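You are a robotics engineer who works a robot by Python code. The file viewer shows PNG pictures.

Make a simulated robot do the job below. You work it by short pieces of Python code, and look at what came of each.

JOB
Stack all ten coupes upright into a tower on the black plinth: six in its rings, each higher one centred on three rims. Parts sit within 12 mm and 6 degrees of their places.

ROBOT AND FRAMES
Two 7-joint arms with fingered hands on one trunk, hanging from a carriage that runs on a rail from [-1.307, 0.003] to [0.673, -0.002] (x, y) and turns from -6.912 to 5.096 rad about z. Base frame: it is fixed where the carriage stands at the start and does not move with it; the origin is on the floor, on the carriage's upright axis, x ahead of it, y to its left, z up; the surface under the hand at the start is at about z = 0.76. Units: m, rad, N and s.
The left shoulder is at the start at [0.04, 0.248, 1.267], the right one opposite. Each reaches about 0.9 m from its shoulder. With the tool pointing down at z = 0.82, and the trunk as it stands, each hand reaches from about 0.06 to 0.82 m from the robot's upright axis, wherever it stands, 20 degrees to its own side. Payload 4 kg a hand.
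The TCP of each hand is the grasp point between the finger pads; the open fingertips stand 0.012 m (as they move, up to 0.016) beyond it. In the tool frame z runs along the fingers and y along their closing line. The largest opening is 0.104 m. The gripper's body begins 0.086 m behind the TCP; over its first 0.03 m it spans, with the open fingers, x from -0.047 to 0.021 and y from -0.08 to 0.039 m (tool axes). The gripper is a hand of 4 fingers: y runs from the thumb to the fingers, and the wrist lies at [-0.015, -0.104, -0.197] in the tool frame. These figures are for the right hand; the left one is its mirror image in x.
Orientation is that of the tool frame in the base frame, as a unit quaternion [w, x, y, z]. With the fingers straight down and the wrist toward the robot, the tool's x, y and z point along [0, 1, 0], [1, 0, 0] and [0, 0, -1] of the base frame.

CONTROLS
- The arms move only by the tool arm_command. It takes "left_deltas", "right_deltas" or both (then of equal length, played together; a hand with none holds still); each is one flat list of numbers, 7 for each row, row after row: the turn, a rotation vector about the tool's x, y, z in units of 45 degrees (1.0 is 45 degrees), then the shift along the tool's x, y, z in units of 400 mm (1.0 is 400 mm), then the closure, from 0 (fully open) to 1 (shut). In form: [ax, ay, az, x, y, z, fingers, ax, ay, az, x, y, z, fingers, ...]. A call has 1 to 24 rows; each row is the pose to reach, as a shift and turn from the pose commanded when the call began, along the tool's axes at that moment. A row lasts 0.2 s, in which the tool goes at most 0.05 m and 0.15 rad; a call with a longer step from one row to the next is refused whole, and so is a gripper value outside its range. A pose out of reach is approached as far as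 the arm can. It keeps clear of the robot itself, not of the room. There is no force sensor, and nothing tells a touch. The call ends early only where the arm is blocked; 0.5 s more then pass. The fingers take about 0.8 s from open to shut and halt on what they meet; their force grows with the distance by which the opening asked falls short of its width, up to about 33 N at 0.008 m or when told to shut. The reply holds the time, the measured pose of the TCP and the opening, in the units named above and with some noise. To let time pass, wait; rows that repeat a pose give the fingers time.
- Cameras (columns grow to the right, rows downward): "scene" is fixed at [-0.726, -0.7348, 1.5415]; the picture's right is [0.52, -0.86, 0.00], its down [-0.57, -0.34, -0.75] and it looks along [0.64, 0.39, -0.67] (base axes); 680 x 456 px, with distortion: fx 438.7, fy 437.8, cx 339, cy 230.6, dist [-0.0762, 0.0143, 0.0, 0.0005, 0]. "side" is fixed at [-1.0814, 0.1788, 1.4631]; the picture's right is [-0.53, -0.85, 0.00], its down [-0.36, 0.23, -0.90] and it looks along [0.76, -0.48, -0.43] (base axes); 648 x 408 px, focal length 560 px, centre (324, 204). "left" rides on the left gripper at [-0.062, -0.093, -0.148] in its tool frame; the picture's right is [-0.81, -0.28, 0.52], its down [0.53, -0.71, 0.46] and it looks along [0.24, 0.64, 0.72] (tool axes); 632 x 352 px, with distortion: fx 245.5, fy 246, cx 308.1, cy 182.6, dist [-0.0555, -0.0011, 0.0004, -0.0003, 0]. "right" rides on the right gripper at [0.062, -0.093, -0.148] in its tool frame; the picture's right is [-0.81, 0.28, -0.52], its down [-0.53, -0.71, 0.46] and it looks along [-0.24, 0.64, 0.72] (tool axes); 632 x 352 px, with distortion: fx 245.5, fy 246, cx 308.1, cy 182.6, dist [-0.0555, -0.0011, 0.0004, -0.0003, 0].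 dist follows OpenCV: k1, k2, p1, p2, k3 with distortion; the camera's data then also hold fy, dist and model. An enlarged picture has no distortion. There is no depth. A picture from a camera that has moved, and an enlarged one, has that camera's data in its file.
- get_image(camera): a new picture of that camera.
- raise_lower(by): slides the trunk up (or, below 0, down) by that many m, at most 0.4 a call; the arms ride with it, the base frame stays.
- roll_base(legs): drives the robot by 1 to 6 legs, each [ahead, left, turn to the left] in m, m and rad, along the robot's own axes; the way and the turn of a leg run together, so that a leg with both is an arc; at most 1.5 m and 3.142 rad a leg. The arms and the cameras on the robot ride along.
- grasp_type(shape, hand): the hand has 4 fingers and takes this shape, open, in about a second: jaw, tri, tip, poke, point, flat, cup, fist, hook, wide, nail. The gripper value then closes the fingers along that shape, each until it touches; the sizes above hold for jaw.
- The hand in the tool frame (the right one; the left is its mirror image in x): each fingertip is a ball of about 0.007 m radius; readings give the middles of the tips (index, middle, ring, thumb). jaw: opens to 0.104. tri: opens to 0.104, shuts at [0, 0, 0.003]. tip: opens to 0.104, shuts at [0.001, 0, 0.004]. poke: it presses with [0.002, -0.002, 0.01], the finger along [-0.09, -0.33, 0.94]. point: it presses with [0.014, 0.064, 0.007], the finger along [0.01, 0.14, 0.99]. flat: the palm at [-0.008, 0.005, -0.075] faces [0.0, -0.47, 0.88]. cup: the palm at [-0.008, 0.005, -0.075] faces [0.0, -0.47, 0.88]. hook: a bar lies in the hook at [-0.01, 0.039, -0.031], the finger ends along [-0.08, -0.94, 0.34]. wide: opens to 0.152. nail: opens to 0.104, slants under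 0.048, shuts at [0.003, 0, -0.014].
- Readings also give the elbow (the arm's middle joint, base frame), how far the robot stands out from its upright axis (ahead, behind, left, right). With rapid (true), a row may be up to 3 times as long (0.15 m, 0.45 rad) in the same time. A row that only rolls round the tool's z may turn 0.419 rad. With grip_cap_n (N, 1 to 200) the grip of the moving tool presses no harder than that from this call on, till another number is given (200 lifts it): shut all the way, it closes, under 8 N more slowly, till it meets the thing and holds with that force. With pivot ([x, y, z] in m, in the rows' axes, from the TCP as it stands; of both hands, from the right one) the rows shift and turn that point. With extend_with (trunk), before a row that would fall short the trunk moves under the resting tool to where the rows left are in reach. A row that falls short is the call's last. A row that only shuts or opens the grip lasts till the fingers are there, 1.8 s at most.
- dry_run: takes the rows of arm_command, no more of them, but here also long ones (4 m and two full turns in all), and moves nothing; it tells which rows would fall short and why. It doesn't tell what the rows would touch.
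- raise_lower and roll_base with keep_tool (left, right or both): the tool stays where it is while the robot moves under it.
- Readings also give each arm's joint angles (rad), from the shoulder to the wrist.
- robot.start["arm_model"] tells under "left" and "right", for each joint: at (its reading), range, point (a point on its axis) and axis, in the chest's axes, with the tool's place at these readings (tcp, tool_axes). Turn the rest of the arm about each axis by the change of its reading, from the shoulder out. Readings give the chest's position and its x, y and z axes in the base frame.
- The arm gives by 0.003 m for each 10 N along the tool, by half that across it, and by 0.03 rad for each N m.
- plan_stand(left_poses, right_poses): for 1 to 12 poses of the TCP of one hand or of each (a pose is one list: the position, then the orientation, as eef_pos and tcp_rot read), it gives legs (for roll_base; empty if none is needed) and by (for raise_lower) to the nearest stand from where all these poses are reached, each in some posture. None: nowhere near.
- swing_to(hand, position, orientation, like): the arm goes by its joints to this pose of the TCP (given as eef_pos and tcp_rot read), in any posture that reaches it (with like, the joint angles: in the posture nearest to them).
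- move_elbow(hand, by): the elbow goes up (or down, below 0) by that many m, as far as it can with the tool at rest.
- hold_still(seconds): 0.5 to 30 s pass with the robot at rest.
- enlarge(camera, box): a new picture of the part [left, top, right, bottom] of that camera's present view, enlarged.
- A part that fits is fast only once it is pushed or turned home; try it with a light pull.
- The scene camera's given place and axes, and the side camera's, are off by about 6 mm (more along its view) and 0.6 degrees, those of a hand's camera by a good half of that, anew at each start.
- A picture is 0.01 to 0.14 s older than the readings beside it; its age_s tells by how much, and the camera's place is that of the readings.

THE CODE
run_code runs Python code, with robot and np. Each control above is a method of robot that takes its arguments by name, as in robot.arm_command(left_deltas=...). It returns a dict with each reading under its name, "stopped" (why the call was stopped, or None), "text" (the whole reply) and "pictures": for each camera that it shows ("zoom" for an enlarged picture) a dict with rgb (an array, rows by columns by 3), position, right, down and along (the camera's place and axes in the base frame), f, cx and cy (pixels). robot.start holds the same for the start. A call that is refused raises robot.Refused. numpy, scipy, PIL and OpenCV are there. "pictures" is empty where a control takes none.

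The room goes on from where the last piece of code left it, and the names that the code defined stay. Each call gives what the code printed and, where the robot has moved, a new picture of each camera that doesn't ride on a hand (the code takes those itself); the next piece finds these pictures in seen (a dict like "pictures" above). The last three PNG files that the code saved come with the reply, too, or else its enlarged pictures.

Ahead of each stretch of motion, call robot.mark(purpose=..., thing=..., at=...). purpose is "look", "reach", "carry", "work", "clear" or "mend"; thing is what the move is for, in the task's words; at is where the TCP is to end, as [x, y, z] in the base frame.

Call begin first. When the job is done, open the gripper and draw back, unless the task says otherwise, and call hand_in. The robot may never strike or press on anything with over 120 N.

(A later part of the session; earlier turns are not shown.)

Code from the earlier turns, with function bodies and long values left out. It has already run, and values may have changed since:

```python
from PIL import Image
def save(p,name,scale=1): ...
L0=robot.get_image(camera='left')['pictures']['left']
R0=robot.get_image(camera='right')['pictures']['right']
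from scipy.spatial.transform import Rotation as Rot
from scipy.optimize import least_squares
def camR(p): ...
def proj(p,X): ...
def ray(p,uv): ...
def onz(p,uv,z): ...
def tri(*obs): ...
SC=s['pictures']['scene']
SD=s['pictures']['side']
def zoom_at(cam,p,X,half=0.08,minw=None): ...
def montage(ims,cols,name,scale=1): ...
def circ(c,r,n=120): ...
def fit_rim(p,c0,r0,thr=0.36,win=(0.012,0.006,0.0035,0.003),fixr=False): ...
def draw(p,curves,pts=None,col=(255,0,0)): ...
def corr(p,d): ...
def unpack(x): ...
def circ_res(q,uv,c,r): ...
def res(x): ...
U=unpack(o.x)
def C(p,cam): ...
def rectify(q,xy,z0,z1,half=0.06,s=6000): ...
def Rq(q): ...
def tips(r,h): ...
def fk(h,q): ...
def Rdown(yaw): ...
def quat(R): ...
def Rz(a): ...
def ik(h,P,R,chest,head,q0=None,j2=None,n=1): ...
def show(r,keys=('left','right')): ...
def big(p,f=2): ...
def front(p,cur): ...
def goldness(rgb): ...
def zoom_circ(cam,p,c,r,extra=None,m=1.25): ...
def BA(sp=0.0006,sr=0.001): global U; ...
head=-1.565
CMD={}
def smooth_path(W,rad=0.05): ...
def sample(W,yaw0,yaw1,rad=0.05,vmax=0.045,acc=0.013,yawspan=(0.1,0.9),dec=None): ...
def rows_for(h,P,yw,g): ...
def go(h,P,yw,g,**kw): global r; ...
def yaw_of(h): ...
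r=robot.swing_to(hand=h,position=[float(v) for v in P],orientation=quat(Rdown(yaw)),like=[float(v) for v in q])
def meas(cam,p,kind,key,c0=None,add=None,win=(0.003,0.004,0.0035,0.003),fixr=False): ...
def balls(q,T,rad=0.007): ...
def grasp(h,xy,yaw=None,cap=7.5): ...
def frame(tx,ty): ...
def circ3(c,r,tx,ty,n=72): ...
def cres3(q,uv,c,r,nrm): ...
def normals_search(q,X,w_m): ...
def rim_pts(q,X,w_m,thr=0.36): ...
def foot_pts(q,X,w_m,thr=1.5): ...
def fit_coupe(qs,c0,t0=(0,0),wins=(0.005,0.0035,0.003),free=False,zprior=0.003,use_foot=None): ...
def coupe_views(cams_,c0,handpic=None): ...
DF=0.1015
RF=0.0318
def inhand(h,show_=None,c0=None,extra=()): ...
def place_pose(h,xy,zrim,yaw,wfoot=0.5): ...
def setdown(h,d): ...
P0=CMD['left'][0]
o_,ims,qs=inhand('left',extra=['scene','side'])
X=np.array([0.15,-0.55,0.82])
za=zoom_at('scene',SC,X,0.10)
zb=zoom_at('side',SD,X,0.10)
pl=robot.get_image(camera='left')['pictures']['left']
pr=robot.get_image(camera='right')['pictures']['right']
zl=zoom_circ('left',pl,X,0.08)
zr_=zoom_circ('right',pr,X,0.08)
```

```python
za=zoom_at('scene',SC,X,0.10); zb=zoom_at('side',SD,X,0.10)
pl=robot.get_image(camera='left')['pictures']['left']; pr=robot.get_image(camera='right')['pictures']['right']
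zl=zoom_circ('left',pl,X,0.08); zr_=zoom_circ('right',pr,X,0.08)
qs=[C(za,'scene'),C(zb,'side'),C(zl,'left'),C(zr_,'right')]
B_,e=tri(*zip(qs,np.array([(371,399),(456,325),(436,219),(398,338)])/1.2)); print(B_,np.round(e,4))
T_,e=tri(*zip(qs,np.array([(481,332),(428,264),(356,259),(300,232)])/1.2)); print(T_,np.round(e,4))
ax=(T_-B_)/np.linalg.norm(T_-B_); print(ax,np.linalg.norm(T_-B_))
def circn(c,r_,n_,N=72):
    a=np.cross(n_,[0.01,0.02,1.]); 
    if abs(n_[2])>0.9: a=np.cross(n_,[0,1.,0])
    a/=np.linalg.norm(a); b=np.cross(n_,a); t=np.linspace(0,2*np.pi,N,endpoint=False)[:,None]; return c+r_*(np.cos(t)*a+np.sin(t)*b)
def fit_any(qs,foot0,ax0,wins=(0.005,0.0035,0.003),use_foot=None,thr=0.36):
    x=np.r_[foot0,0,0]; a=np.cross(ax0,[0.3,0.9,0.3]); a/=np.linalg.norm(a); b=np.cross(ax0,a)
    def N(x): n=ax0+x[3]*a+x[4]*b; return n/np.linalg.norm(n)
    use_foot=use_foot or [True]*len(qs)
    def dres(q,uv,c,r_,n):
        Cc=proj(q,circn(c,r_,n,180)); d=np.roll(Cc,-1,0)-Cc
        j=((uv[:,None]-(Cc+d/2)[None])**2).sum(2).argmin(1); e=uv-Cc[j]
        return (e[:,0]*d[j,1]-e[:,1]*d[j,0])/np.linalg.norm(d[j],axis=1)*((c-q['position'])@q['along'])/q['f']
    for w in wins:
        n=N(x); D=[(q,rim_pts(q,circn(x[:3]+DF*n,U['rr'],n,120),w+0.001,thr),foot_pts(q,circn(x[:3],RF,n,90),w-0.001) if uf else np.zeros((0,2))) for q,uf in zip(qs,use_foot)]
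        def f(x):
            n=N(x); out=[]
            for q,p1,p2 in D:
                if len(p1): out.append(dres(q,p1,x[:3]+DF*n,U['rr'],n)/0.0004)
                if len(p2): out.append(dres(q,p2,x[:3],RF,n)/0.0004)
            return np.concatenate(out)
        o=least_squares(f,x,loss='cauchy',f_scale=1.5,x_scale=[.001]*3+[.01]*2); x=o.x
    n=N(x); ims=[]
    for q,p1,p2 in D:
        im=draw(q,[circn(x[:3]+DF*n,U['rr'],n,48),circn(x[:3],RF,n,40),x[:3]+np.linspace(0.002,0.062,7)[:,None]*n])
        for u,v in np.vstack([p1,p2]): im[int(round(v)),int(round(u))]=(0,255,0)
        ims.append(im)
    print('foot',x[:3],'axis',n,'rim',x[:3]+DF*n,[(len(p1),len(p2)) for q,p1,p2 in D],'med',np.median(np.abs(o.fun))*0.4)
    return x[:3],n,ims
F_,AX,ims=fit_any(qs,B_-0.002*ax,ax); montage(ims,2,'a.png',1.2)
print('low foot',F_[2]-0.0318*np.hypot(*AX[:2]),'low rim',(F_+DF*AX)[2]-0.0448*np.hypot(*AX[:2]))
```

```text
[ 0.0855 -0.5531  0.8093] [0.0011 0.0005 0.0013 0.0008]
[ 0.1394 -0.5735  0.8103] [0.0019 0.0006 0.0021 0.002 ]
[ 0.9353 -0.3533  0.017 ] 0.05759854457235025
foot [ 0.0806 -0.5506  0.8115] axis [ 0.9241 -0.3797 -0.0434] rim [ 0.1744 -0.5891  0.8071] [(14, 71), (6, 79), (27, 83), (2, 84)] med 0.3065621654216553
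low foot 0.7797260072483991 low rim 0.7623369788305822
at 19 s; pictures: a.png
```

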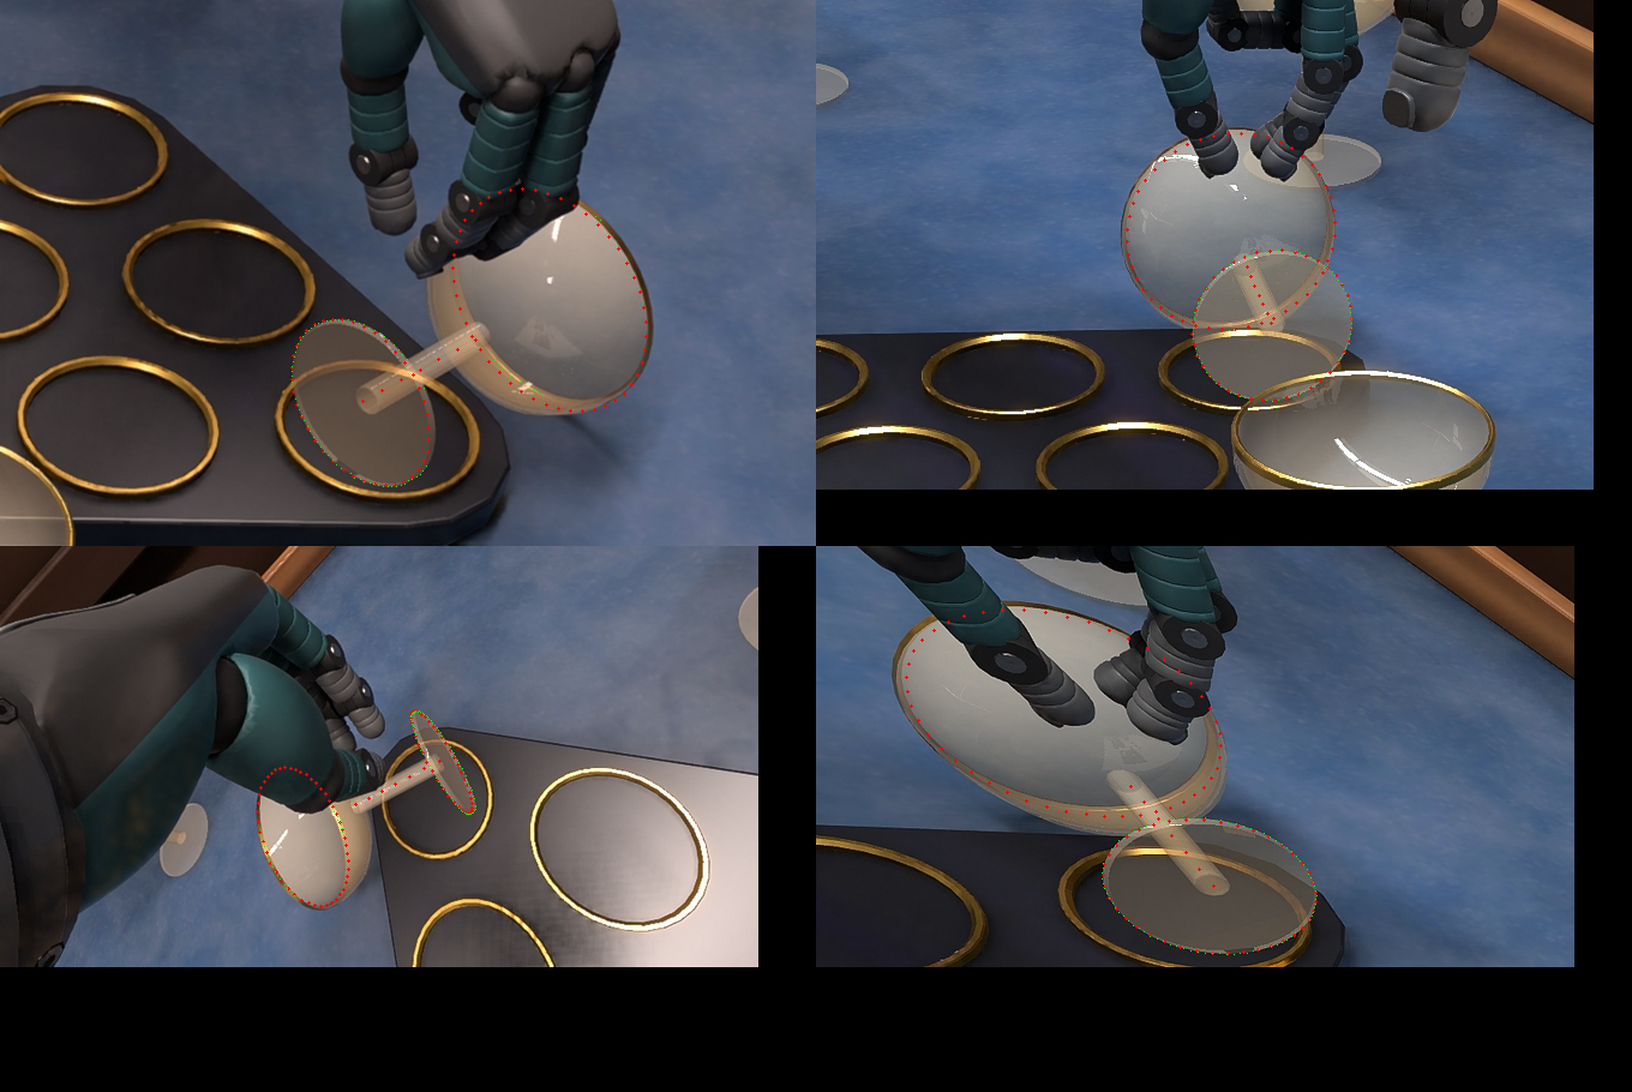

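```python
import json,glob
fs=sorted(glob.glob('pics/*')); print(len(fs),fs[-12:])
print(open([f for f in fs if f.endswith('json')][-1]).read()[:600] if any(f.endswith('json') for f in fs) else Image.open(fs[-1]).info)
```

```text
250 ['pics/117_zoom.json', 'pics/117_zoom.png', 'pics/118_zoom.json', 'pics/118_zoom.png', 'pics/119_left.json', 'pics/119_left.png', 'pics/120_right.json', 'pics/120_right.png', 'pics/121_zoom.json', 'pics/121_zoom.png', 'pics/122_zoom.json', 'pics/122_zoom.png']
{"position": [-0.3548, -0.2463, 1.2833], "right": [-0.808, -0.2803, 0.5182], "down": [-0.5383, 0.7089, -0.4558], "along": [-0.2396, -0.6473, -0.7236], "f": 866.6, "cx": 1329.5, "cy": 749.7, "age_s": 0.048}
at 19 s; pictures: none, as the robot has not moved
```

```python
def load(f):
    d=json.load(open(f)); d={k:(np.array(v) if isinstance(v,list) else v) for k,v in d.items()}; d['rgb']=np.array(Image.open(f[:-4]+'png').convert('RGB')); return d
CAMR={'left':camR(L0)@Rdown(0),'right':camR(R0)@Rdown(0)}   # camera axes in tool frame
CAMP={'left':np.array([-0.0617,-0.0927,-0.148]),'right':np.array([0.0617,-0.0927,-0.148])}
def tool_from_cam(h,p):
    R=camR(p).T@CAMR[h]; R=Rot.from_matrix(R).as_matrix(); return p['position']-R@CAMP[h],R
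ims=[]
for f in fs:
    if f.endswith('zoom.json') and int(f[5:8])>80:
        d=load(f)
        if d['position'][2]<1.06 and d['position'][0]>-0.1 and int(f[5:8])<106:
            P,R=tool_from_cam('left',d); q=C(d,'left')
            try:
                o_,im=fit_coupe([q],P+R@np.array([0.0008,-0.001,-0.005]),zprior=0.003)
                print(f,P,'rim',(R.T@(o_['rim']-P)*1000).round(2),'foot',(R.T@(o_['foot']-P)*1000).round(2),o_['n'],round(o_['med'],2))
                ims.append(d['rgb'])
            except Exception as e: print(f,e)
montage(ims,2,'a.png',1.2)
```

```text
pics/081_zoom.json [ 0.3339 -0.5492  0.8631] rim [ 1.06 -0.77 -4.69] foot [ 1.98 -0.17 96.81] [(48, 85)] 0.11
pics/086_zoom.json [ 0.3339 -0.5492  0.8631] rim [ 1.07 -0.79 -4.74] foot [ 1.94 -0.2  96.76] [(52, 84)] 0.08
pics/090_zoom.json [ 0.3339 -0.5492  0.8631] rim [ 1.07 -0.73 -4.62] foot [ 1.94 -0.11 96.88] [(52, 83)] 0.05
pics/093_zoom.json [ 0.1011 -0.5531  0.8937] rim [ 1.23  0.1  -4.84] foot [ 1.61  0.39 96.66] [(45, 75)] 0.09
pics/097_zoom.json [ 0.1011 -0.5531  0.8937] rim [ 1.02  0.22 -4.74] foot [ 1.63  0.36 96.76] [(18, 74)] 0.01
pics/101_zoom.json [ 0.0997 -0.5544  0.8811] rim [ 1.23  0.22 -4.68] foot [ 1.7   0.37 96.82] [(45, 80)] 0.1
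at 19 s; pictures: a.png
```

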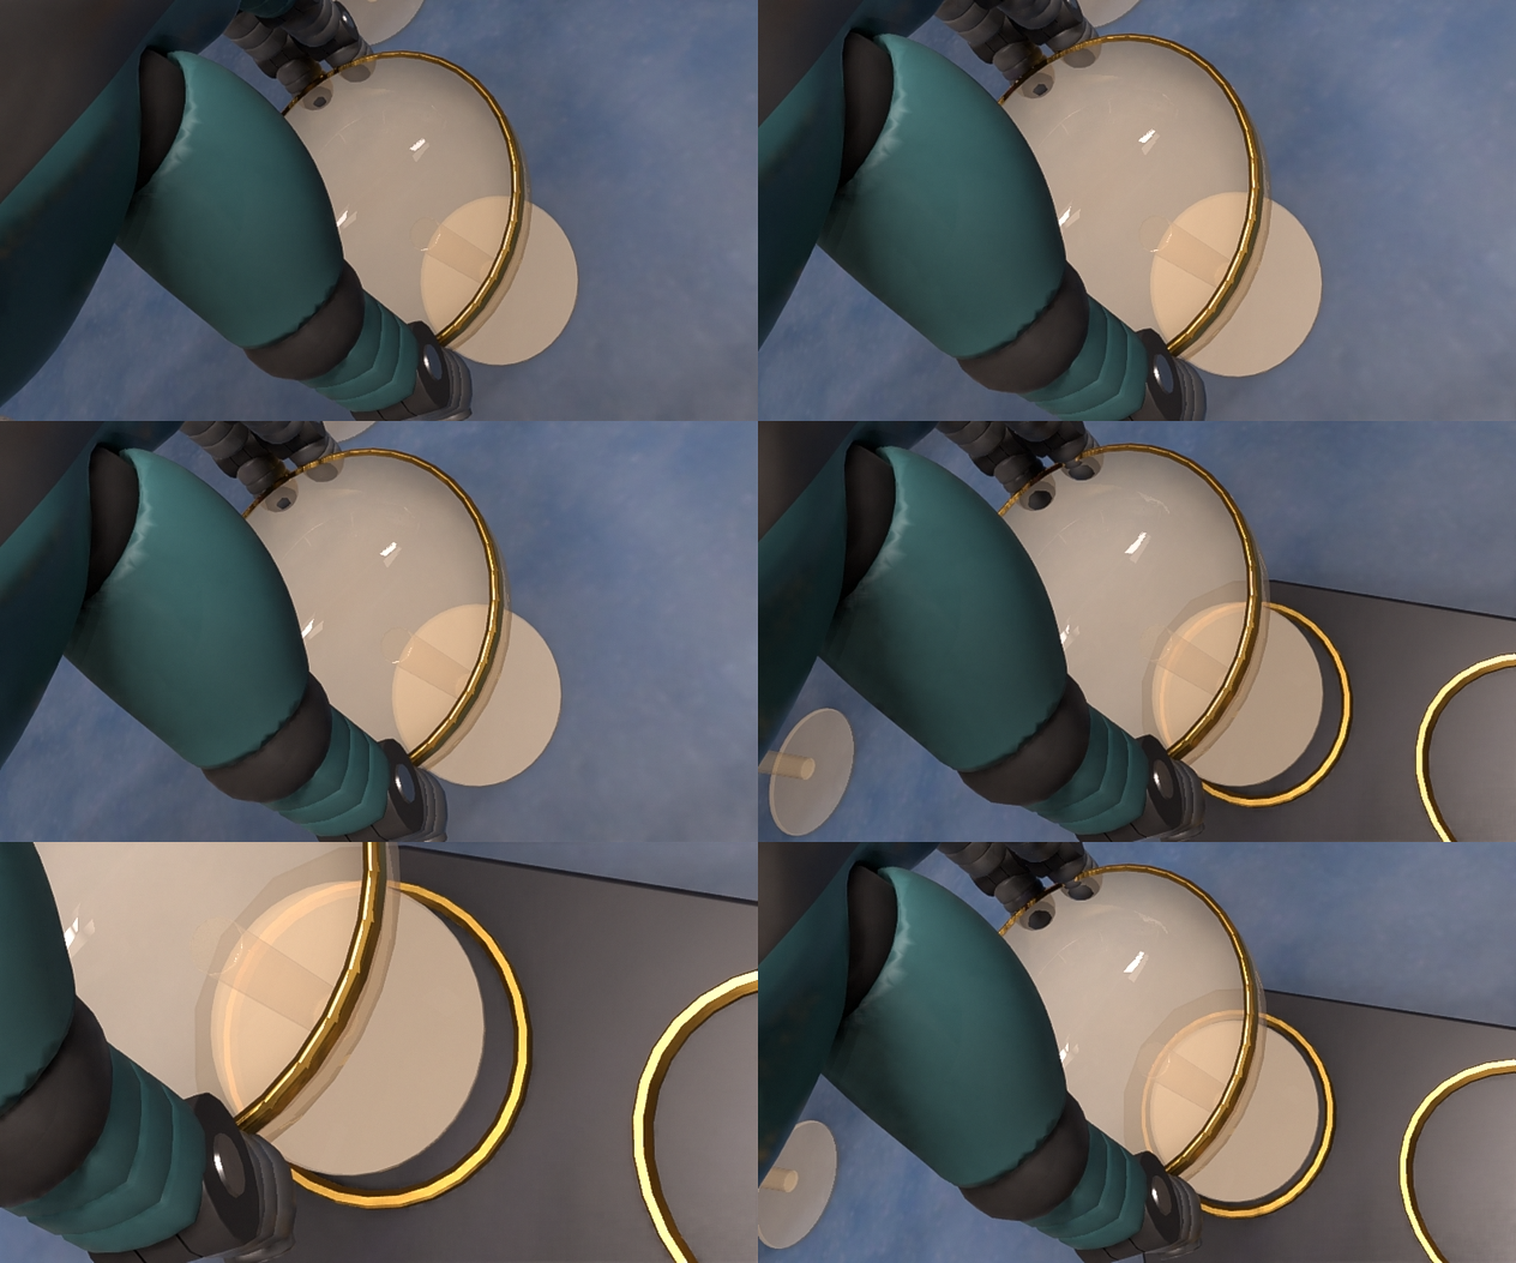

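```python
ZPL=0.7797; ZTB=0.7626
FB=np.array([0.0808,-0.5507,0.8112]); AXL=np.array([0.926,-0.375,-0.036]); AXL/=np.linalg.norm(AXL)
PITCH=np.radians(17); SG=0.039
def stem_pose(foot,a,zh):
    # a: coupe axis (foot->bowl); zh: direction of approach across the stem
    zh=zh-a*(zh@a); zh/=np.linalg.norm(zh)
    z=zh*np.cos(PITCH)-a*np.sin(PITCH); x=a*np.cos(PITCH)+zh*np.sin(PITCH); R=np.c_[x,np.cross(z,x),z]
    return foot+SG*a-0.002*z,R
Pg,Rg=stem_pose(FB,AXL,np.array([0,0,-1.]))
def hd(d): return np.array([np.cos(np.radians(d)),np.sin(np.radians(d)),0])
from scipy.spatial.transform import Slerp
print(Pg,Rg)
for cz in (1.337,1.28):
    ch=np.array([0.1005,-0.0016,cz])
    for hdg in (-35,-50,-65):
        Pe,Re=stem_pose(np.r_[U['ring'][5],ZPL],np.array([0,0,1.]),hd(hdg))
        sl=Slerp([0,1],Rot.from_matrix([Rg,Re])); q=np.array([0.6,0.5,-1.1,1.2,0.3,-1.0,1.2])
        print('chest',cz,'heading',hdg,'angle',np.degrees(Rot.from_matrix(Rg.T@Re).magnitude()))
        for t,up in ((0,0),(0,0.08),(0.5,0.1),(1,0.06),(1,0)):
            q,e,el=ik('right',Pg+(Pe-Pg)*t+[0,0,up],sl(t).as_matrix(),ch,head,q)
            print('  ',t,up,q.round(2),round(e,4),el.round(3),'wrist',(Rz(head)@fk('right',q)[2][5]+ch).round(3))
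```

```text
[ 0.1175 -0.5656  0.8117] [[ 0.876  -0.3754 -0.3027]
 [-0.3548 -0.9269  0.1226]
 [-0.3266  0.     -0.9452]]
chest 1.337 heading -35 angle 92.76713162632483
   0 0 [ 0.8  -0.22 -1.26  0.69  0.02 -1.44  1.35] 0.0001 [-0.047 -0.272  1.128] wrist [ 0.203 -0.488  1.003]
   0 0.08 [ 0.92 -0.08 -1.36  1.02  0.21 -1.66  1.36] 0.0 [-0.09  -0.303  1.149] wrist [ 0.203 -0.488  1.083]
   0.5 0.1 [ 0.39  0.23 -0.89  1.67 -0.2  -1.22  1.62] 0.0 [-0.196 -0.185  1.048] wrist [ 0.073 -0.411  1.079]
   1 0.06 [-0.13 -0.13 -0.26  1.48 -0.   -0.06  1.23] 0.0 [-0.097 -0.031  1.015] wrist [ 0.003 -0.356  0.923]
   1 0 [ 0.16  0.22 -0.83  1.23  1.57  0.43  0.24] 0.0 [-0.197 -0.114  1.023] wrist [ 0.003 -0.356  0.863]
chest 1.337 heading -50 angle 95.292863178466
   0 0 [ 0.8  -0.22 -1.26  0.69  0.02 -1.44  1.35] 0.0001 [-0.047 -0.272  1.128] wrist [ 0.203 -0.488  1.003]
   0 0.08 [ 0.92 -0.08 -1.36  1.02  0.21 -1.66  1.36] 0.0 [-0.09  -0.303  1.149] wrist [ 0.203 -0.488  1.083]
   0.5 0.1 [ 0.35  0.14 -0.88  1.64 -0.39 -1.3   1.71] 0.0 [-0.17  -0.173  1.039] wrist [ 0.098 -0.4    1.073]
   1 0.06 [ 0.07  0.14 -0.78  1.44 -1.26 -0.71  2.96] 0.0 [-0.173 -0.086  1.015] wrist [ 0.058 -0.337  0.923]
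   1 0 [-0.04 -0.07 -0.5   1.29 -1.57 -0.48  3.  ] 0.01 [-0.111 -0.057  1.013] wrist [ 0.057 -0.34   0.885]
chest 1.337 heading -65 angle 99.51065948346307
   0 0 [ 0.8  -0.22 -1.26  0.69  0.02 -1.44  1.35] 0.0001 [-0.047 -0.272  1.128] wrist [ 0.203 -0.488  1.003]
   0 0.08 [ 0.92 -0.08 -1.36  1.02  0.21 -1.66  1.36] 0.0 [-0.09  -0.303  1.149] wrist [ 0.203 -0.488  1.083]
   0.5 0.1 [ 0.33  0.06 -0.87  1.58 -0.55 -1.37  1.79] 0.0 [-0.144 -0.167  1.036] wrist [ 0.125 -0.394  1.066]
   1 0.06 [ 0.02 -0.07 -0.68  1.33 -1.45 -0.91  3.  ] 0.0001 [-0.104 -0.073  1.015] wrist [ 0.115 -0.333  0.923]
   1 0 [-0.02 -0.17 -0.53  1.22 -1.57 -0.78  3.  ] 0.0154 [-0.077 -0.064  1.019] wrist [ 0.11  -0.336  0.895]
chest 1.28 heading -35 angle 92.76713162632483
   0 0 [ 0.87 -0.11 -1.32  0.94  0.13 -1.61  1.35] 0.0 [-0.08  -0.292  1.081] wrist [ 0.203 -0.488  1.003]
   0 0.08 [ 1.13 -0.02 -1.53  1.16  0.49 -1.74  1.46] 0.0 [-0.11  -0.336  1.142] wrist [ 0.203 -0.488  1.083]
   0.5 0.1 [ 0.47  0.25 -0.89  1.78 -0.12 -1.36  1.59] 0.0 [-0.203 -0.205  1.002] wrist [ 0.073 -0.411  1.079]
   1 0.06 [-0.11  0.01 -0.41  1.67 -0.5  -0.26  1.86] 0.0 [-0.138 -0.034  0.954] wrist [ 0.003 -0.356  0.923]
   1 0 [-0.13 -0.14 -0.26  1.47  0.06 -0.05  1.16] 0.0 [-0.096 -0.031  0.958] wrist [ 0.003 -0.356  0.863]
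chest 1.28 heading -50 angle 95.292863178466
   0 0 [ 0.87 -0.11 -1.32  0.94  0.13 -1.61  1.35] 0.0 [-0.08  -0.292  1.081] wrist [ 0.203 -0.488  1.003]
   0 0.08 [ 1.13 -0.02 -1.53  1.16  0.49 -1.74  1.46] 0.0 [-0.11  -0.336  1.142] wrist [ 0.203 -0.488  1.083]
   0.5 0.1 [ 0.4   0.15 -0.86  1.75 -0.33 -1.43  1.64] 0.0 [-0.172 -0.189  0.989] wrist [ 0.098 -0.4    1.073]
   1 0.06 [ 0.    0.12 -0.7   1.64 -1.11 -0.71  2.68] 0.0 [-0.168 -0.068  0.956] wrist [ 0.058 -0.337  0.923]
   1 0 [ 0.07  0.14 -0.78  1.43 -1.27 -0.71  2.98] 0.0 [-0.173 -0.088  0.958] wrist [ 0.058 -0.337  0.863]
chest 1.28 heading -65 angle 99.51065948346307
   0 0 [ 0.87 -0.11 -1.32  0.94  0.13 -1.61  1.35] 0.0 [-0.08  -0.292  1.081] wrist [ 0.203 -0.488  1.003]
   0 0.08 [ 1.13 -0.02 -1.53  1.16  0.49 -1.74  1.46] 0.0 [-0.11  -0.336  1.142] wrist [ 0.203 -0.488  1.083]
   0.5 0.1 [ 0.37  0.06 -0.85  1.7  -0.52 -1.49  1.7 ] 0.0 [-0.142 -0.178  0.983] wrist [ 0.125 -0.394  1.066]
   1 0.06 [ 0.1   0.06 -0.84  1.53 -1.2  -1.08  2.85] 0.0 [-0.144 -0.096  0.958] wrist [ 0.115 -0.333  0.923]
   1 0 [-0.02 -0.12 -0.61  1.32 -1.53 -0.85  3.  ] 0.0005 [-0.09  -0.062  0.96 ] wrist [ 0.115 -0.333  0.864]
at 19 s; pictures: none, as the robot has not moved
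```

```python
def pl_(P,R): return [float(v) for v in P]+quat(R)
Pe,Re=stem_pose(np.r_[U['ring'][5],ZPL],np.array([0,0,1.]),hd(-30))
try: print(robot.plan_stand(right_poses=[pl_(Pg,Rg),pl_(Pg+[0,0,0.08],Rg),pl_(Pe+[0,0,0.06],Re),pl_(Pe,Re)])['text'])
except Exception as e: print(e)
for cx,cz in ((0.1005,1.337),(0.22,1.337),(0.22,1.28),(0.28,1.337)):
    ch=np.array([cx,-0.0016,cz])
    for hdg in (-22,-35):
        Pe,Re=stem_pose(np.r_[U['ring'][5],ZPL],np.array([0,0,1.]),hd(hdg))
        sl=Slerp([0,1],Rot.from_matrix([Rg,Re])); q=np.array([0.6,0.5,-1.1,1.2,0.3,-1.0,1.2])
        print('chest',cx,cz,'heading',hdg)
        for t,up in ((0,0),(0,0.08),(0.33,0.1),(0.66,0.1),(0.85,0.08),(1,0.06),(1,0)):
            q,e,el=ik('right',Pg+(Pe-Pg)*t+[0,0,up],sl(t).as_matrix(),ch,head,q,j2=0.45)
            print('  ',t,up,q.round(2),round(e,4),el.round(3),'wrist',(Rz(head)@fk('right',q)[2][5]+ch).round(3))
```

```text
legs: [[0.0006, 0.0702, 0.0]]
by: -0.2
chest 0.1005 1.337 heading -22
   0 0 [ 0.91 -0.2  -1.52  0.69  0.29 -1.43  1.45] 0.0005 [-0.052 -0.29   1.146] wrist [ 0.203 -0.487  1.003]
   0 0.08 [ 1.04 -0.07 -1.55  1.02  0.42 -1.63  1.47] 0.0002 [-0.094 -0.32   1.175] wrist [ 0.203 -0.487  1.083]
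   0.33 0.1 [ 0.94  0.32 -1.44  1.55  0.31 -1.37  1.78] 0.0 [-0.218 -0.303  1.153] wrist [ 0.102 -0.445  1.105]
   0.66 0.1 [ 0.41  0.43 -0.96  1.72 -0.04 -0.88  1.79] 0.0 [-0.259 -0.183  1.064] wrist [ 0.014 -0.407  1.054]
   0.85 0.08 [ 0.23  0.41 -0.82  1.62 -0.24 -0.45  1.99] 0.0 [-0.255 -0.133  1.043] wrist [-0.021 -0.392  0.986]
   1 0.06 [ 0.06  0.23 -0.57  1.45 -0.04 -0.04  1.66] 0.0001 [-0.205 -0.088  1.019] wrist [-0.039 -0.384  0.923]
   1 0 [ 0.39  0.4  -1.17  1.19  1.49  0.4   0.61] 0.0 [-0.246 -0.173  1.055] wrist [-0.039 -0.384  0.863]
chest 0.1005 1.337 heading -35
   0 0 [ 0.91 -0.2  -1.52  0.69  0.29 -1.43  1.45] 0.0005 [-0.052 -0.29   1.146] wrist [ 0.203 -0.487  1.003]
   0 0.08 [ 1.04 -0.07 -1.55  1.02  0.42 -1.63  1.47] 0.0002 [-0.094 -0.32   1.175] wrist [ 0.203 -0.487  1.083]
   0.33 0.1 [ 0.93  0.29 -1.45  1.54  0.25 -1.43  1.85] 0.0001 [-0.209 -0.302  1.15 ] wrist [ 0.114 -0.437  1.1  ]
   0.66 0.1 [ 0.45  0.41 -1.06  1.72 -0.23 -1.02  2.03] 0.0 [-0.25  -0.191  1.065] wrist [ 0.041 -0.389  1.049]
   0.85 0.08 [ 0.26  0.39 -0.94  1.64 -0.59 -0.69  2.4 ] 0.0 [-0.248 -0.14   1.043] wrist [ 0.014 -0.368  0.984]
   1 0.06 [ 0.17  0.33 -0.88  1.48 -1.15 -0.49  3.  ] 0.0001 [-0.231 -0.115  1.03 ] wrist [ 0.003 -0.356  0.923]
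   1 0 [-0.02  0.03 -0.47  1.31 -1.55 -0.17  3.  ] 0.0085 [-0.143 -0.065  1.012] wrist [ 0.004 -0.358  0.882]
chest 0.22 1.337 heading -22
   0 0 [ 0.88  0.2  -1.49  1.14  0.27 -1.48  1.44] 0.0001 [-0.062 -0.295  1.133] wrist [ 0.203 -0.488  1.003]
   0 0.08 [ 1.01  0.3  -1.51  1.37  0.4  -1.63  1.44] 0.0001 [-0.092 -0.315  1.169] wrist [ 0.203 -0.488  1.083]
   0.33 0.1 [ 0.46  0.45 -0.84  1.75  0.09 -1.34  1.32] 0.0 [-0.148 -0.197  1.076] wrist [ 0.102 -0.445  1.105]
   0.66 0.1 [ 0.09  0.46 -0.48  1.82  0.21 -0.77  1.27] 0.0 [-0.158 -0.099  1.043] wrist [ 0.014 -0.407  1.054]
   0.85 0.08 [-0.    0.45 -0.42  1.69  0.48 -0.35  1.15] 0.0 [-0.159 -0.071  1.04 ] wrist [-0.021 -0.392  0.986]
   1 0.06 [ 0.08  0.56 -0.63  1.5   0.41  0.08  1.5 ] 0.0 [-0.185 -0.091  1.055] wrist [-0.038 -0.384  0.923]
   1 0 [ 0.15  0.49 -0.73  1.25  0.39  0.25  1.52] 0.0 [-0.164 -0.111  1.049] wrist [-0.039 -0.384  0.863]
chest 0.22 1.337 heading -35
   0 0 [ 0.88  0.2  -1.49  1.14  0.27 -1.48  1.44] 0.0001 [-0.062 -0.295  1.133] wrist [ 0.203 -0.488  1.003]
   0 0.08 [ 1.01  0.3  -1.51  1.37  0.4  -1.63  1.44] 0.0001 [-0.092 -0.315  1.169] wrist [ 0.203 -0.488  1.083]
   0.33 0.1 [ 0.47  0.45 -0.88  1.75  0.01 -1.38  1.42] 0.0 [-0.146 -0.199  1.076] wrist [ 0.114 -0.437  1.1  ]
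   0.66 0.1 [ 0.09  0.45 -0.55  1.85 -0.09 -0.83  1.58] 0.0 [-0.154 -0.095  1.041] wrist [ 0.041 -0.389  1.049]
   0.85 0.08 [-0.04  0.43 -0.49  1.75 -0.25 -0.42  1.88] 0.0 [-0.15  -0.06   1.035] wrist [ 0.014 -0.368  0.984]
   1 0.06 [-0.13  0.24 -0.31  1.58 -0.2  -0.05  1.78] 0.0001 [-0.096 -0.031  1.018] wrist [ 0.003 -0.356  0.923]
   1 0 [ 0.08  0.45 -0.72  1.33  1.37  0.33  0.54] 0.0 [-0.149 -0.091  1.038] wrist [ 0.003 -0.356  0.863]
chest 0.22 1.28 heading -22
   0 0 [ 0.97  0.27 -1.51  1.32  0.36 -1.59  1.44] 0.0001 [-0.085 -0.309  1.1  ] wrist [ 0.203 -0.488  1.003]
   0 0.08 [ 1.14  0.34 -1.56  1.49  0.52 -1.71  1.46] 0.0 [-0.106 -0.331  1.149] wrist [ 0.203 -0.488  1.083]
   0.33 0.1 [ 0.51  0.46 -0.79  1.85  0.14 -1.47  1.28] 0.0 [-0.151 -0.21   1.029] wrist [ 0.102 -0.445  1.105]
   0.66 0.1 [ 0.12  0.46 -0.43  1.95  0.26 -0.93  1.25] 0.0 [-0.16  -0.107  0.989] wrist [ 0.014 -0.407  1.054]
   0.85 0.08 [-0.02  0.46 -0.36  1.85  0.46 -0.51  1.18] 0.0 [-0.161 -0.068  0.984] wrist [-0.021 -0.392  0.986]
   1 0.06 [-0.04  0.47 -0.38  1.7   1.09 -0.18  0.69] 0.0 [-0.164 -0.06   0.984] wrist [-0.039 -0.384  0.923]
   1 0 [ 0.08  0.56 -0.63  1.49  0.39  0.08  1.52] 0.0 [-0.184 -0.092  0.998] wrist [-0.038 -0.384  0.863]
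chest 0.22 1.28 heading -35
   0 0 [ 0.97  0.27 -1.51  1.32  0.36 -1.59  1.44] 0.0001 [-0.085 -0.309  1.1  ] wrist [ 0.203 -0.488  1.003]
   0 0.08 [ 1.14  0.34 -1.56  1.49  0.52 -1.71  1.46] 0.0 [-0.106 -0.331  1.149] wrist [ 0.203 -0.488  1.083]
   0.33 0.1 [ 0.52  0.45 -0.84  1.85  0.07 -1.51  1.37] 0.0 [-0.148 -0.212  1.028] wrist [ 0.114 -0.437  1.1  ]
   0.66 0.1 [ 0.11  0.45 -0.51  1.98 -0.01 -0.98  1.51] 0.0 [-0.156 -0.103  0.986] wrist [ 0.041 -0.389  1.049]
   0.85 0.08 [-0.04  0.44 -0.44  1.91 -0.1  -0.56  1.73] 0.0 [-0.155 -0.059  0.98 ] wrist [ 0.014 -0.368  0.984]
   1 0.06 [-0.11  0.38 -0.39  1.77 -0.39 -0.23  2.11] 0.0 [-0.138 -0.037  0.973] wrist [ 0.003 -0.356  0.923]
   1 0 [-0.13  0.23 -0.3   1.57 -0.1  -0.04  1.68] 0.0001 [-0.093 -0.031  0.961] wrist [ 0.003 -0.356  0.863]
chest 0.28 1.337 heading -22
   0 0 [ 0.82  0.36 -1.4   1.26  0.22 -1.45  1.38] 0.0 [-0.052 -0.277  1.126] wrist [ 0.203 -0.488  1.003]
   0 0.08 [ 0.85  0.43 -1.3   1.49  0.24 -1.63  1.3 ] 0.0 [-0.076 -0.28   1.141] wrist [ 0.203 -0.488  1.083]
   0.33 0.1 [ 0.3   0.46 -0.59  1.8   0.08 -1.29  1.12] 0.0 [-0.096 -0.156  1.059] wrist [ 0.102 -0.445  1.105]
   0.66 0.1 [ 0.    0.46 -0.29  1.83  0.4  -0.75  1.03] 0.0 [-0.104 -0.075  1.042] wrist [ 0.014 -0.407  1.054]
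   0.85 0.08 [-0.07  0.46 -0.25  1.68  0.89 -0.39  0.72] 0.0 [-0.106 -0.053  1.042] wrist [-0.021 -0.392  0.986]
   1 0.06 [-0.07  0.42 -0.25  1.48  1.97 -0.31 -0.26] 0.0 [-0.093 -0.054  1.036] wrist [-0.039 -0.384  0.923]
   1 0 [ 0.01  0.36 -0.29  1.23  2.35 -0.39 -0.71] 0.0 [-0.073 -0.075  1.03 ] wrist [-0.039 -0.384  0.863]
chest 0.28 1.337 heading -35
   0 0 [ 0.82  0.36 -1.4   1.26  0.22 -1.45  1.38] 0.0 [-0.052 -0.277  1.126] wrist [ 0.203 -0.488  1.003]
   0 0.08 [ 0.85  0.43 -1.3   1.49  0.24 -1.63  1.3 ] 0.0 [-0.076 -0.28   1.141] wrist [ 0.203 -0.488  1.083]
   0.33 0.1 [ 0.3   0.45 -0.62  1.81 -0.01 -1.31  1.22] 0.0 [-0.094 -0.155  1.058] wrist [ 0.114 -0.437  1.1  ]
   0.66 0.1 [-0.02  0.45 -0.35  1.87  0.08 -0.76  1.36] 0.0 [-0.101 -0.066  1.04 ] wrist [ 0.041 -0.389  1.049]
   0.85 0.08 [-0.12  0.44 -0.31  1.75  0.1  -0.34  1.51] 0.0 [-0.098 -0.038  1.038] wrist [ 0.014 -0.368  0.984]
   1 0.06 [-0.13  0.39 -0.3   1.58  0.82 -0.    0.9 ] 0.0 [-0.084 -0.032  1.032] wrist [ 0.003 -0.356  0.923]
   1 0 [-0.01  0.46 -0.53  1.34  0.84  0.23  1.02] 0.0 [-0.099 -0.069  1.04 ] wrist [ 0.003 -0.356  0.863]
at 19 s; pictures: scene, side
```

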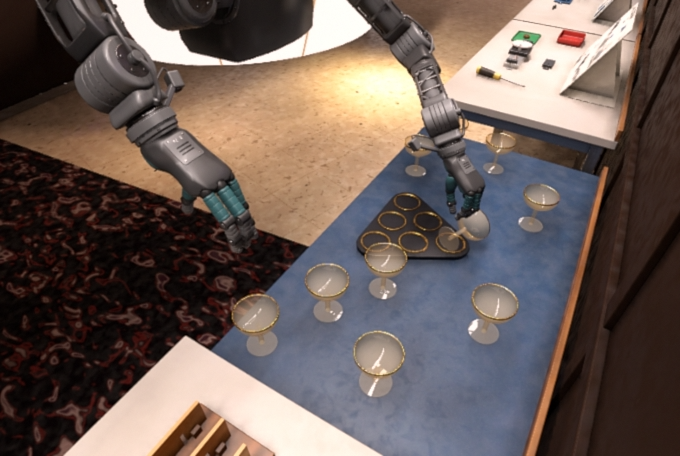

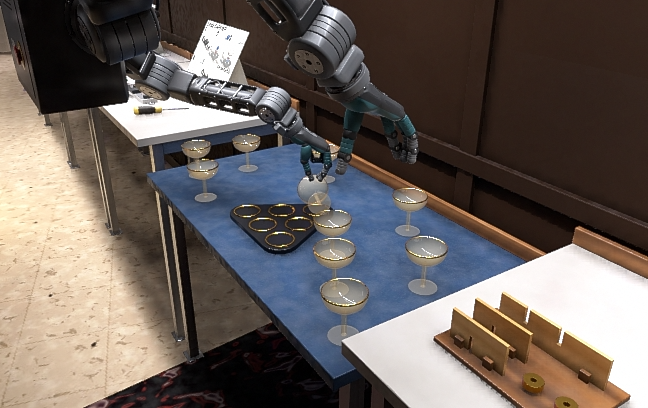

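```python
for cx,cz in ((0.22,1.27),(0.2,1.24)):
    ch=np.array([cx,-0.0016,cz])
    for hdg in (-48,-58):
      for j2 in (0.35,0.6):
        Pe,Re=stem_pose(np.r_[U['ring'][5],ZPL],np.array([0,0,1.]),hd(hdg))
        sl=Slerp([0,1],Rot.from_matrix([Rg,Re])); q=np.array([0.6,0.5,-1.1,1.2,0.3,-1.0,1.2])
        print('chest',cx,cz,'heading',hdg,j2)
        for t,up in ((0,0),(0.33,0.08),(0.66,0.08),(1,0.05),(1,0)):
            q,e,el=ik('right',Pg+(Pe-Pg)*t+[0,0,up],sl(t).as_matrix(),ch,head,q,j2=j2)
            print('  ',t,up,q.round(2),round(e,4),el.round(3),'wrist',(Rz(head)@fk('right',q)[2][5]+ch).round(3))
```

```text
chest 0.22 1.27 heading -48 0.35
   0 0 [ 0.95  0.28 -1.45  1.34  0.32 -1.62  1.41] 0.0 [-0.087 -0.306  1.086] wrist [ 0.203 -0.488  1.003]
   0.33 0.08 [ 0.42  0.35 -0.75  1.83 -0.11 -1.52  1.34] 0.0 [-0.119 -0.191  0.994] wrist [ 0.127 -0.431  1.075]
   0.66 0.08 [ 0.06  0.35 -0.52  1.97 -0.27 -1.03  1.65] 0.0 [-0.125 -0.09   0.962] wrist [ 0.071 -0.376  1.024]
   1 0.05 [-0.13  0.32 -0.47  1.79 -0.91 -0.49  2.58] 0.0 [-0.116 -0.031  0.957] wrist [ 0.05  -0.339  0.913]
   1 0 [-0.09  0.32 -0.53  1.63 -1.18 -0.46  2.9 ] 0.0 [-0.116 -0.042  0.956] wrist [ 0.05  -0.339  0.863]
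chest 0.22 1.27 heading -48 0.6
   0 0 [ 1.01  0.29 -1.53  1.34  0.39 -1.61  1.46] 0.0001 [-0.089 -0.314  1.1  ] wrist [ 0.203 -0.488  1.003]
   0.33 0.08 [ 0.77  0.57 -1.19  1.83  0.17 -1.51  1.7 ] 0.0 [-0.178 -0.254  1.072] wrist [ 0.127 -0.431  1.075]
   0.66 0.08 [ 0.25  0.58 -0.78  1.97 -0.22 -1.09  1.94] 0.0 [-0.187 -0.137  1.001] wrist [ 0.071 -0.376  1.024]
   1 0.05 [ 0.04  0.54 -0.74  1.79 -0.92 -0.69  2.86] 0.0 [-0.178 -0.079  0.983] wrist [ 0.05  -0.339  0.913]
   1 0 [-0.    0.44 -0.68  1.63 -1.13 -0.58  3.  ] 0.0001 [-0.148 -0.067  0.968] wrist [ 0.05  -0.339  0.863]
chest 0.22 1.27 heading -58 0.35
   0 0 [ 0.95  0.28 -1.45  1.34  0.32 -1.62  1.41] 0.0 [-0.087 -0.306  1.086] wrist [ 0.203 -0.488  1.003]
   0.33 0.08 [ 0.43  0.35 -0.79  1.82 -0.16 -1.55  1.41] 0.0 [-0.117 -0.194  0.995] wrist [ 0.138 -0.427  1.071]
   0.66 0.08 [ 0.09  0.35 -0.6   1.95 -0.43 -1.13  1.81] 0.0 [-0.121 -0.098  0.963] wrist [ 0.096 -0.37   1.02 ]
   1 0.05 [-0.06  0.33 -0.61  1.78 -1.04 -0.77  2.77] 0.0 [-0.116 -0.049  0.956] wrist [ 0.088 -0.333  0.913]
   1 0 [-0.02  0.33 -0.67  1.61 -1.18 -0.76  2.98] 0.0 [-0.115 -0.06   0.956] wrist [ 0.088 -0.333  0.863]
chest 0.22 1.27 heading -58 0.6
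   0 0 [ 1.01  0.29 -1.53  1.34  0.39 -1.61  1.46] 0.0001 [-0.089 -0.314  1.1  ] wrist [ 0.203 -0.488  1.003]
   0.33 0.08 [ 0.81  0.56 -1.24  1.82  0.15 -1.56  1.77] 0.0 [-0.174 -0.261  1.076] wrist [ 0.138 -0.427  1.071]
   0.66 0.08 [ 0.32  0.56 -0.88  1.95 -0.33 -1.23  2.09] 0.0 [-0.181 -0.151  1.003] wrist [ 0.096 -0.37   1.02 ]
   1 0.05 [ 0.15  0.53 -0.91  1.78 -0.93 -0.99  2.96] 0.0 [-0.172 -0.106  0.984] wrist [ 0.088 -0.333  0.913]
   1 0 [ 0.01  0.37 -0.72  1.61 -1.15 -0.8   3.  ] 0.0002 [-0.125 -0.069  0.96 ] wrist [ 0.088 -0.333  0.863]
chest 0.2 1.24 heading -48 0.35
   0 0 [ 1.04  0.26 -1.51  1.37  0.42 -1.67  1.44] 0.0 [-0.099 -0.322  1.079] wrist [ 0.203 -0.488  1.003]
   0.33 0.08 [ 0.52  0.35 -0.83  1.85 -0.06 -1.61  1.39] 0.0 [-0.137 -0.217  0.979] wrist [ 0.127 -0.431  1.075]
   0.66 0.08 [ 0.13  0.35 -0.58  2.01 -0.27 -1.14  1.66] 0.0 [-0.143 -0.11   0.936] wrist [ 0.071 -0.376  1.024]
   1 0.05 [-0.1   0.32 -0.52  1.87 -0.82 -0.58  2.49] 0.0 [-0.137 -0.04   0.926] wrist [ 0.05  -0.339  0.913]
   1 0 [-0.08  0.32 -0.56  1.71 -1.04 -0.53  2.74] 0.0 [-0.135 -0.045  0.926] wrist [ 0.05  -0.339  0.863]
chest 0.2 1.24 heading -48 0.6
   0 0 [ 1.07  0.26 -1.55  1.37  0.45 -1.66  1.47] 0.0001 [-0.099 -0.325  1.085] wrist [ 0.203 -0.488  1.003]
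   0.33 0.08 [ 0.94  0.56 -1.31  1.85  0.28 -1.57  1.78] 0.0 [-0.194 -0.283  1.074] wrist [ 0.127 -0.431  1.075]
   0.66 0.08 [ 0.35  0.57 -0.84  2.01 -0.18 -1.2   1.96] 0.0 [-0.204 -0.16   0.979] wrist [ 0.071 -0.376  1.024]
   1 0.05 [ 0.09  0.54 -0.78  1.87 -0.83 -0.77  2.77] 0.0 [-0.197 -0.091  0.954] wrist [ 0.05  -0.339  0.913]
   1 0 [ 0.12  0.53 -0.87  1.71 -0.98 -0.75  2.97] 0.0 [-0.193 -0.1    0.954] wrist [ 0.05  -0.339  0.863]
chest 0.2 1.24 heading -58 0.35
   0 0 [ 1.04  0.26 -1.51  1.37  0.42 -1.67  1.44] 0.0 [-0.099 -0.322  1.079] wrist [ 0.203 -0.488  1.003]
   0.33 0.08 [ 0.54  0.34 -0.87  1.84 -0.1  -1.65  1.45] 0.0 [-0.135 -0.221  0.981] wrist [ 0.138 -0.427  1.071]
   0.66 0.08 [ 0.17  0.34 -0.67  1.99 -0.41 -1.24  1.82] 0.0 [-0.139 -0.12   0.936] wrist [ 0.096 -0.37   1.02 ]
   1 0.05 [-0.03  0.33 -0.66  1.84 -0.97 -0.86  2.68] 0.0 [-0.135 -0.06   0.926] wrist [ 0.088 -0.333  0.913]
   1 0 [-0.    0.33 -0.7   1.69 -1.09 -0.82  2.87] 0.0 [-0.133 -0.066  0.926] wrist [ 0.088 -0.333  0.863]
chest 0.2 1.24 heading -58 0.6
   0 0 [ 1.07  0.26 -1.55  1.37  0.45 -1.66  1.47] 0.0001 [-0.099 -0.325  1.085] wrist [ 0.203 -0.488  1.003]
   0.33 0.08 [ 0.96  0.54 -1.35  1.84  0.26 -1.62  1.85] 0.0 [-0.187 -0.289  1.078] wrist [ 0.138 -0.427  1.071]
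   0.66 0.08 [ 0.42  0.56 -0.95  1.99 -0.28 -1.33  2.1 ] 0.0 [-0.197 -0.177  0.983] wrist [ 0.096 -0.37   1.02 ]
   1 0.05 [ 0.2   0.53 -0.95  1.84 -0.86 -1.07  2.88] 0.0 [-0.189 -0.12   0.956] wrist [ 0.088 -0.333  0.913]
   1 0 [ 0.17  0.47 -0.95  1.69 -0.98 -1.    3.  ] 0.0 [-0.174 -0.112  0.947] wrist [ 0.088 -0.333  0.863]
at 19 s; pictures: none, as the robot has not moved
```

```python
ch=np.array([0.18,-0.0016,1.247])
for hdg in (-33,-40):
  for j2 in (0.25,0.5):
    Pe,Re=stem_pose(np.r_[U['ring'][5],ZPL],np.array([0,0,1.]),hd(hdg))
    sl=Slerp([0,1],Rot.from_matrix([Rg,Re])); q=np.array([0.6,0.5,-1.1,1.2,0.3,-1.0,1.2]); print(hdg,j2)
    for t,up in ((0,0),(0,0.07),(0.33,0.08),(0.66,0.08),(1,0.05),(1,0)):
        q,e,el=ik('right',Pg+(Pe-Pg)*t+[0,0,up],sl(t).as_matrix(),ch,head,q,j2=j2)
        print('  ',t,up,q.round(2),round(e,4),el.round(3),'wrist',(Rz(head)@fk('right',q)[2][5]+ch).round(3))
RG=U['ring']
for h,items in (('left',[(k,U['xy'][k],0.865,-100) for k in 'FGHJ']+[('r4',RG[4],0.88,-120),('r3',RG[3],0.88,-120),('r3',RG[3],1.0,-120)]),('right',[(k,U['xy'][k],0.865,-85) for k in 'ABCDE']+[('r2',RG[2],0.88,-60),('r1',RG[1],0.88,0),('r0',RG[0],0.88,-60)])):
    q=np.array([0.6,0.5,-1.1,1.2,0.3,-1.0,0.8])
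    for k,xy,z,yaw in items:
        q,e,el=ik(h,np.r_[xy,z],Rdown(yaw),ch,head,q)
        print(h,k,q.round(2),round(e,4),el.round(3))
```

```text
-33 0.25
   0 0 [ 1.01  0.19 -1.48  1.3   0.38 -1.67  1.43] 0.0 [-0.098 -0.319  1.076] wrist [ 0.203 -0.488  1.003]
   0 0.07 [ 1.23  0.24 -1.62  1.44  0.62 -1.74  1.51] 0.0 [-0.114 -0.347  1.139] wrist [ 0.203 -0.488  1.073]
   0.33 0.08 [ 0.46  0.26 -0.74  1.82 -0.07 -1.56  1.24] 0.0 [-0.131 -0.206  0.972] wrist [ 0.112 -0.438  1.081]
   0.66 0.08 [ 0.1   0.27 -0.47  1.98 -0.06 -1.03  1.36] 0.0 [-0.139 -0.101  0.934] wrist [ 0.037 -0.392  1.03 ]
   1 0.05 [-0.12  0.24 -0.35  1.82 -0.07 -0.29  1.64] 0.0 [-0.135 -0.033  0.928] wrist [-0.004 -0.36   0.913]
   1 0 [-0.12  0.21 -0.35  1.66 -0.13 -0.15  1.68] 0.0 [-0.125 -0.035  0.926] wrist [-0.004 -0.36   0.863]
-33 0.5
   0 0 [ 1.05  0.19 -1.55  1.3   0.44 -1.66  1.47] 0.0001 [-0.099 -0.325  1.087] wrist [ 0.203 -0.488  1.003]
   0 0.07 [ 1.21  0.24 -1.58  1.44  0.59 -1.75  1.49] 0.0001 [-0.114 -0.344  1.132] wrist [ 0.203 -0.488  1.073]
   0.33 0.08 [ 0.8   0.49 -1.14  1.82  0.24 -1.53  1.6 ] 0.0 [-0.195 -0.267  1.047] wrist [ 0.112 -0.438  1.081]
   0.66 0.08 [ 0.26  0.49 -0.69  1.98 -0.02 -1.04  1.66] 0.0 [-0.204 -0.141  0.968] wrist [ 0.037 -0.392  1.03 ]
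   1 0.05 [-0.02  0.44 -0.54  1.82 -0.5  -0.35  2.28] 0.0 [-0.192 -0.063  0.946] wrist [-0.004 -0.36   0.913]
   1 0 [-0.02  0.4  -0.56  1.66 -0.83 -0.25  2.59] 0.0 [-0.179 -0.064  0.941] wrist [-0.004 -0.36   0.863]
-40 0.25
   0 0 [ 1.01  0.19 -1.48  1.3   0.38 -1.67  1.43] 0.0 [-0.098 -0.319  1.076] wrist [ 0.203 -0.488  1.003]
   0 0.07 [ 1.23  0.24 -1.62  1.44  0.62 -1.74  1.51] 0.0 [-0.114 -0.347  1.139] wrist [ 0.203 -0.488  1.073]
   0.33 0.08 [ 0.47  0.26 -0.76  1.81 -0.11 -1.58  1.29] 0.0 [-0.129 -0.207  0.972] wrist [ 0.119 -0.434  1.078]
   0.66 0.08 [ 0.1   0.26 -0.51  1.98 -0.19 -1.07  1.49] 0.0 [-0.137 -0.101  0.934] wrist [ 0.052 -0.384  1.027]
   1 0.05 [-0.13  0.23 -0.41  1.83 -0.56 -0.37  2.13] 0.0 [-0.129 -0.029  0.927] wrist [ 0.021 -0.348  0.913]
   1 0 [-0.13  0.2  -0.41  1.67 -0.85 -0.26  2.4 ] 0.0 [-0.12  -0.031  0.925] wrist [ 0.021 -0.348  0.863]
-40 0.5
   0 0 [ 1.05  0.19 -1.55  1.3   0.44 -1.66  1.47] 0.0001 [-0.099 -0.325  1.087] wrist [ 0.203 -0.488  1.003]
   0 0.07 [ 1.21  0.24 -1.58  1.44  0.59 -1.75  1.49] 0.0001 [-0.114 -0.344  1.132] wrist [ 0.203 -0.488  1.073]
   0.33 0.08 [ 0.82  0.48 -1.18  1.81  0.22 -1.56  1.66] 0.0 [-0.193 -0.271  1.05 ] wrist [ 0.119 -0.434  1.078]
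   0.66 0.08 [ 0.27  0.49 -0.74  1.98 -0.14 -1.11  1.78] 0.0 [-0.201 -0.146  0.968] wrist [ 0.052 -0.384  1.027]
   1 0.05 [ 0.    0.45 -0.63  1.83 -0.75 -0.52  2.56] 0.0 [-0.192 -0.069  0.947] wrist [ 0.021 -0.348  0.913]
   1 0 [ 0.03  0.44 -0.7   1.67 -1.   -0.48  2.84] 0.0 [-0.188 -0.077  0.946] wrist [ 0.021 -0.348  0.863]
left F [ 0.2   1.2  -0.94  2.5   0.2  -1.17  1.15] 0.0 [ 0.722 -0.085  1.113]
left G [ 0.29  1.69 -0.96  2.26  0.51 -0.52  1.07] 0.0 [ 0.754 -0.051  1.264]
left H [ 0.53  1.13 -0.82  1.83  0.83 -0.86  0.52] 0.0 [ 0.713 -0.137  1.12 ]
left J [ 1.01  0.36 -1.11  1.1   0.68 -0.96  0.55] 0.0 [ 0.52  -0.312  1.092]
left r4 [ 0.95  0.2  -1.4   1.69  0.46 -1.26  0.94] 0.0 [ 0.464 -0.306  1.062]
left r3 [ 0.87  0.08 -1.47  1.77  0.33 -1.41  1.07] 0.0 [ 0.425 -0.292  1.04 ]
left r3 [ 1.45  0.07 -1.61  1.89  0.81 -1.4   1.35] 0.0 [ 0.422 -0.363  1.205]
right A [-0.53  0.44  0.82  2.01  1.02 -1.28 -0.53] 0.0 [-0.228  0.082  0.992]
right B [-0.51  0.63  0.38  2.2   0.72 -1.14  0.03] 0.0 [-0.27   0.054  1.01 ]
right C [ 0.39  1.22 -0.84  2.14  0.55 -0.97  0.94] 0.0 [-0.365 -0.114  1.133]
right D [ 0.41  1.21 -0.61  1.49  1.21 -0.74  0.07] 0.0 [-0.366 -0.12   1.138]
right E [ 0.9   0.63 -0.93  1.18  0.78 -0.93  0.38] 0.0 [-0.238 -0.272  1.089]
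right r2 [ 0.77  0.64 -1.2   2.01  0.51 -1.2   0.76] 0.0 [-0.236 -0.245  1.055]
right r1 [ 0.72  0.86 -1.1   2.04  1.35 -1.06 -0.6 ] 0.0 [-0.294 -0.209  1.08 ]
right r0 [ 0.68  0.54 -1.27  2.16  0.32 -1.37  0.9 ] 0.0 [-0.209 -0.235  1.025]
at 19 s; pictures: none, as the robot has not moved
```

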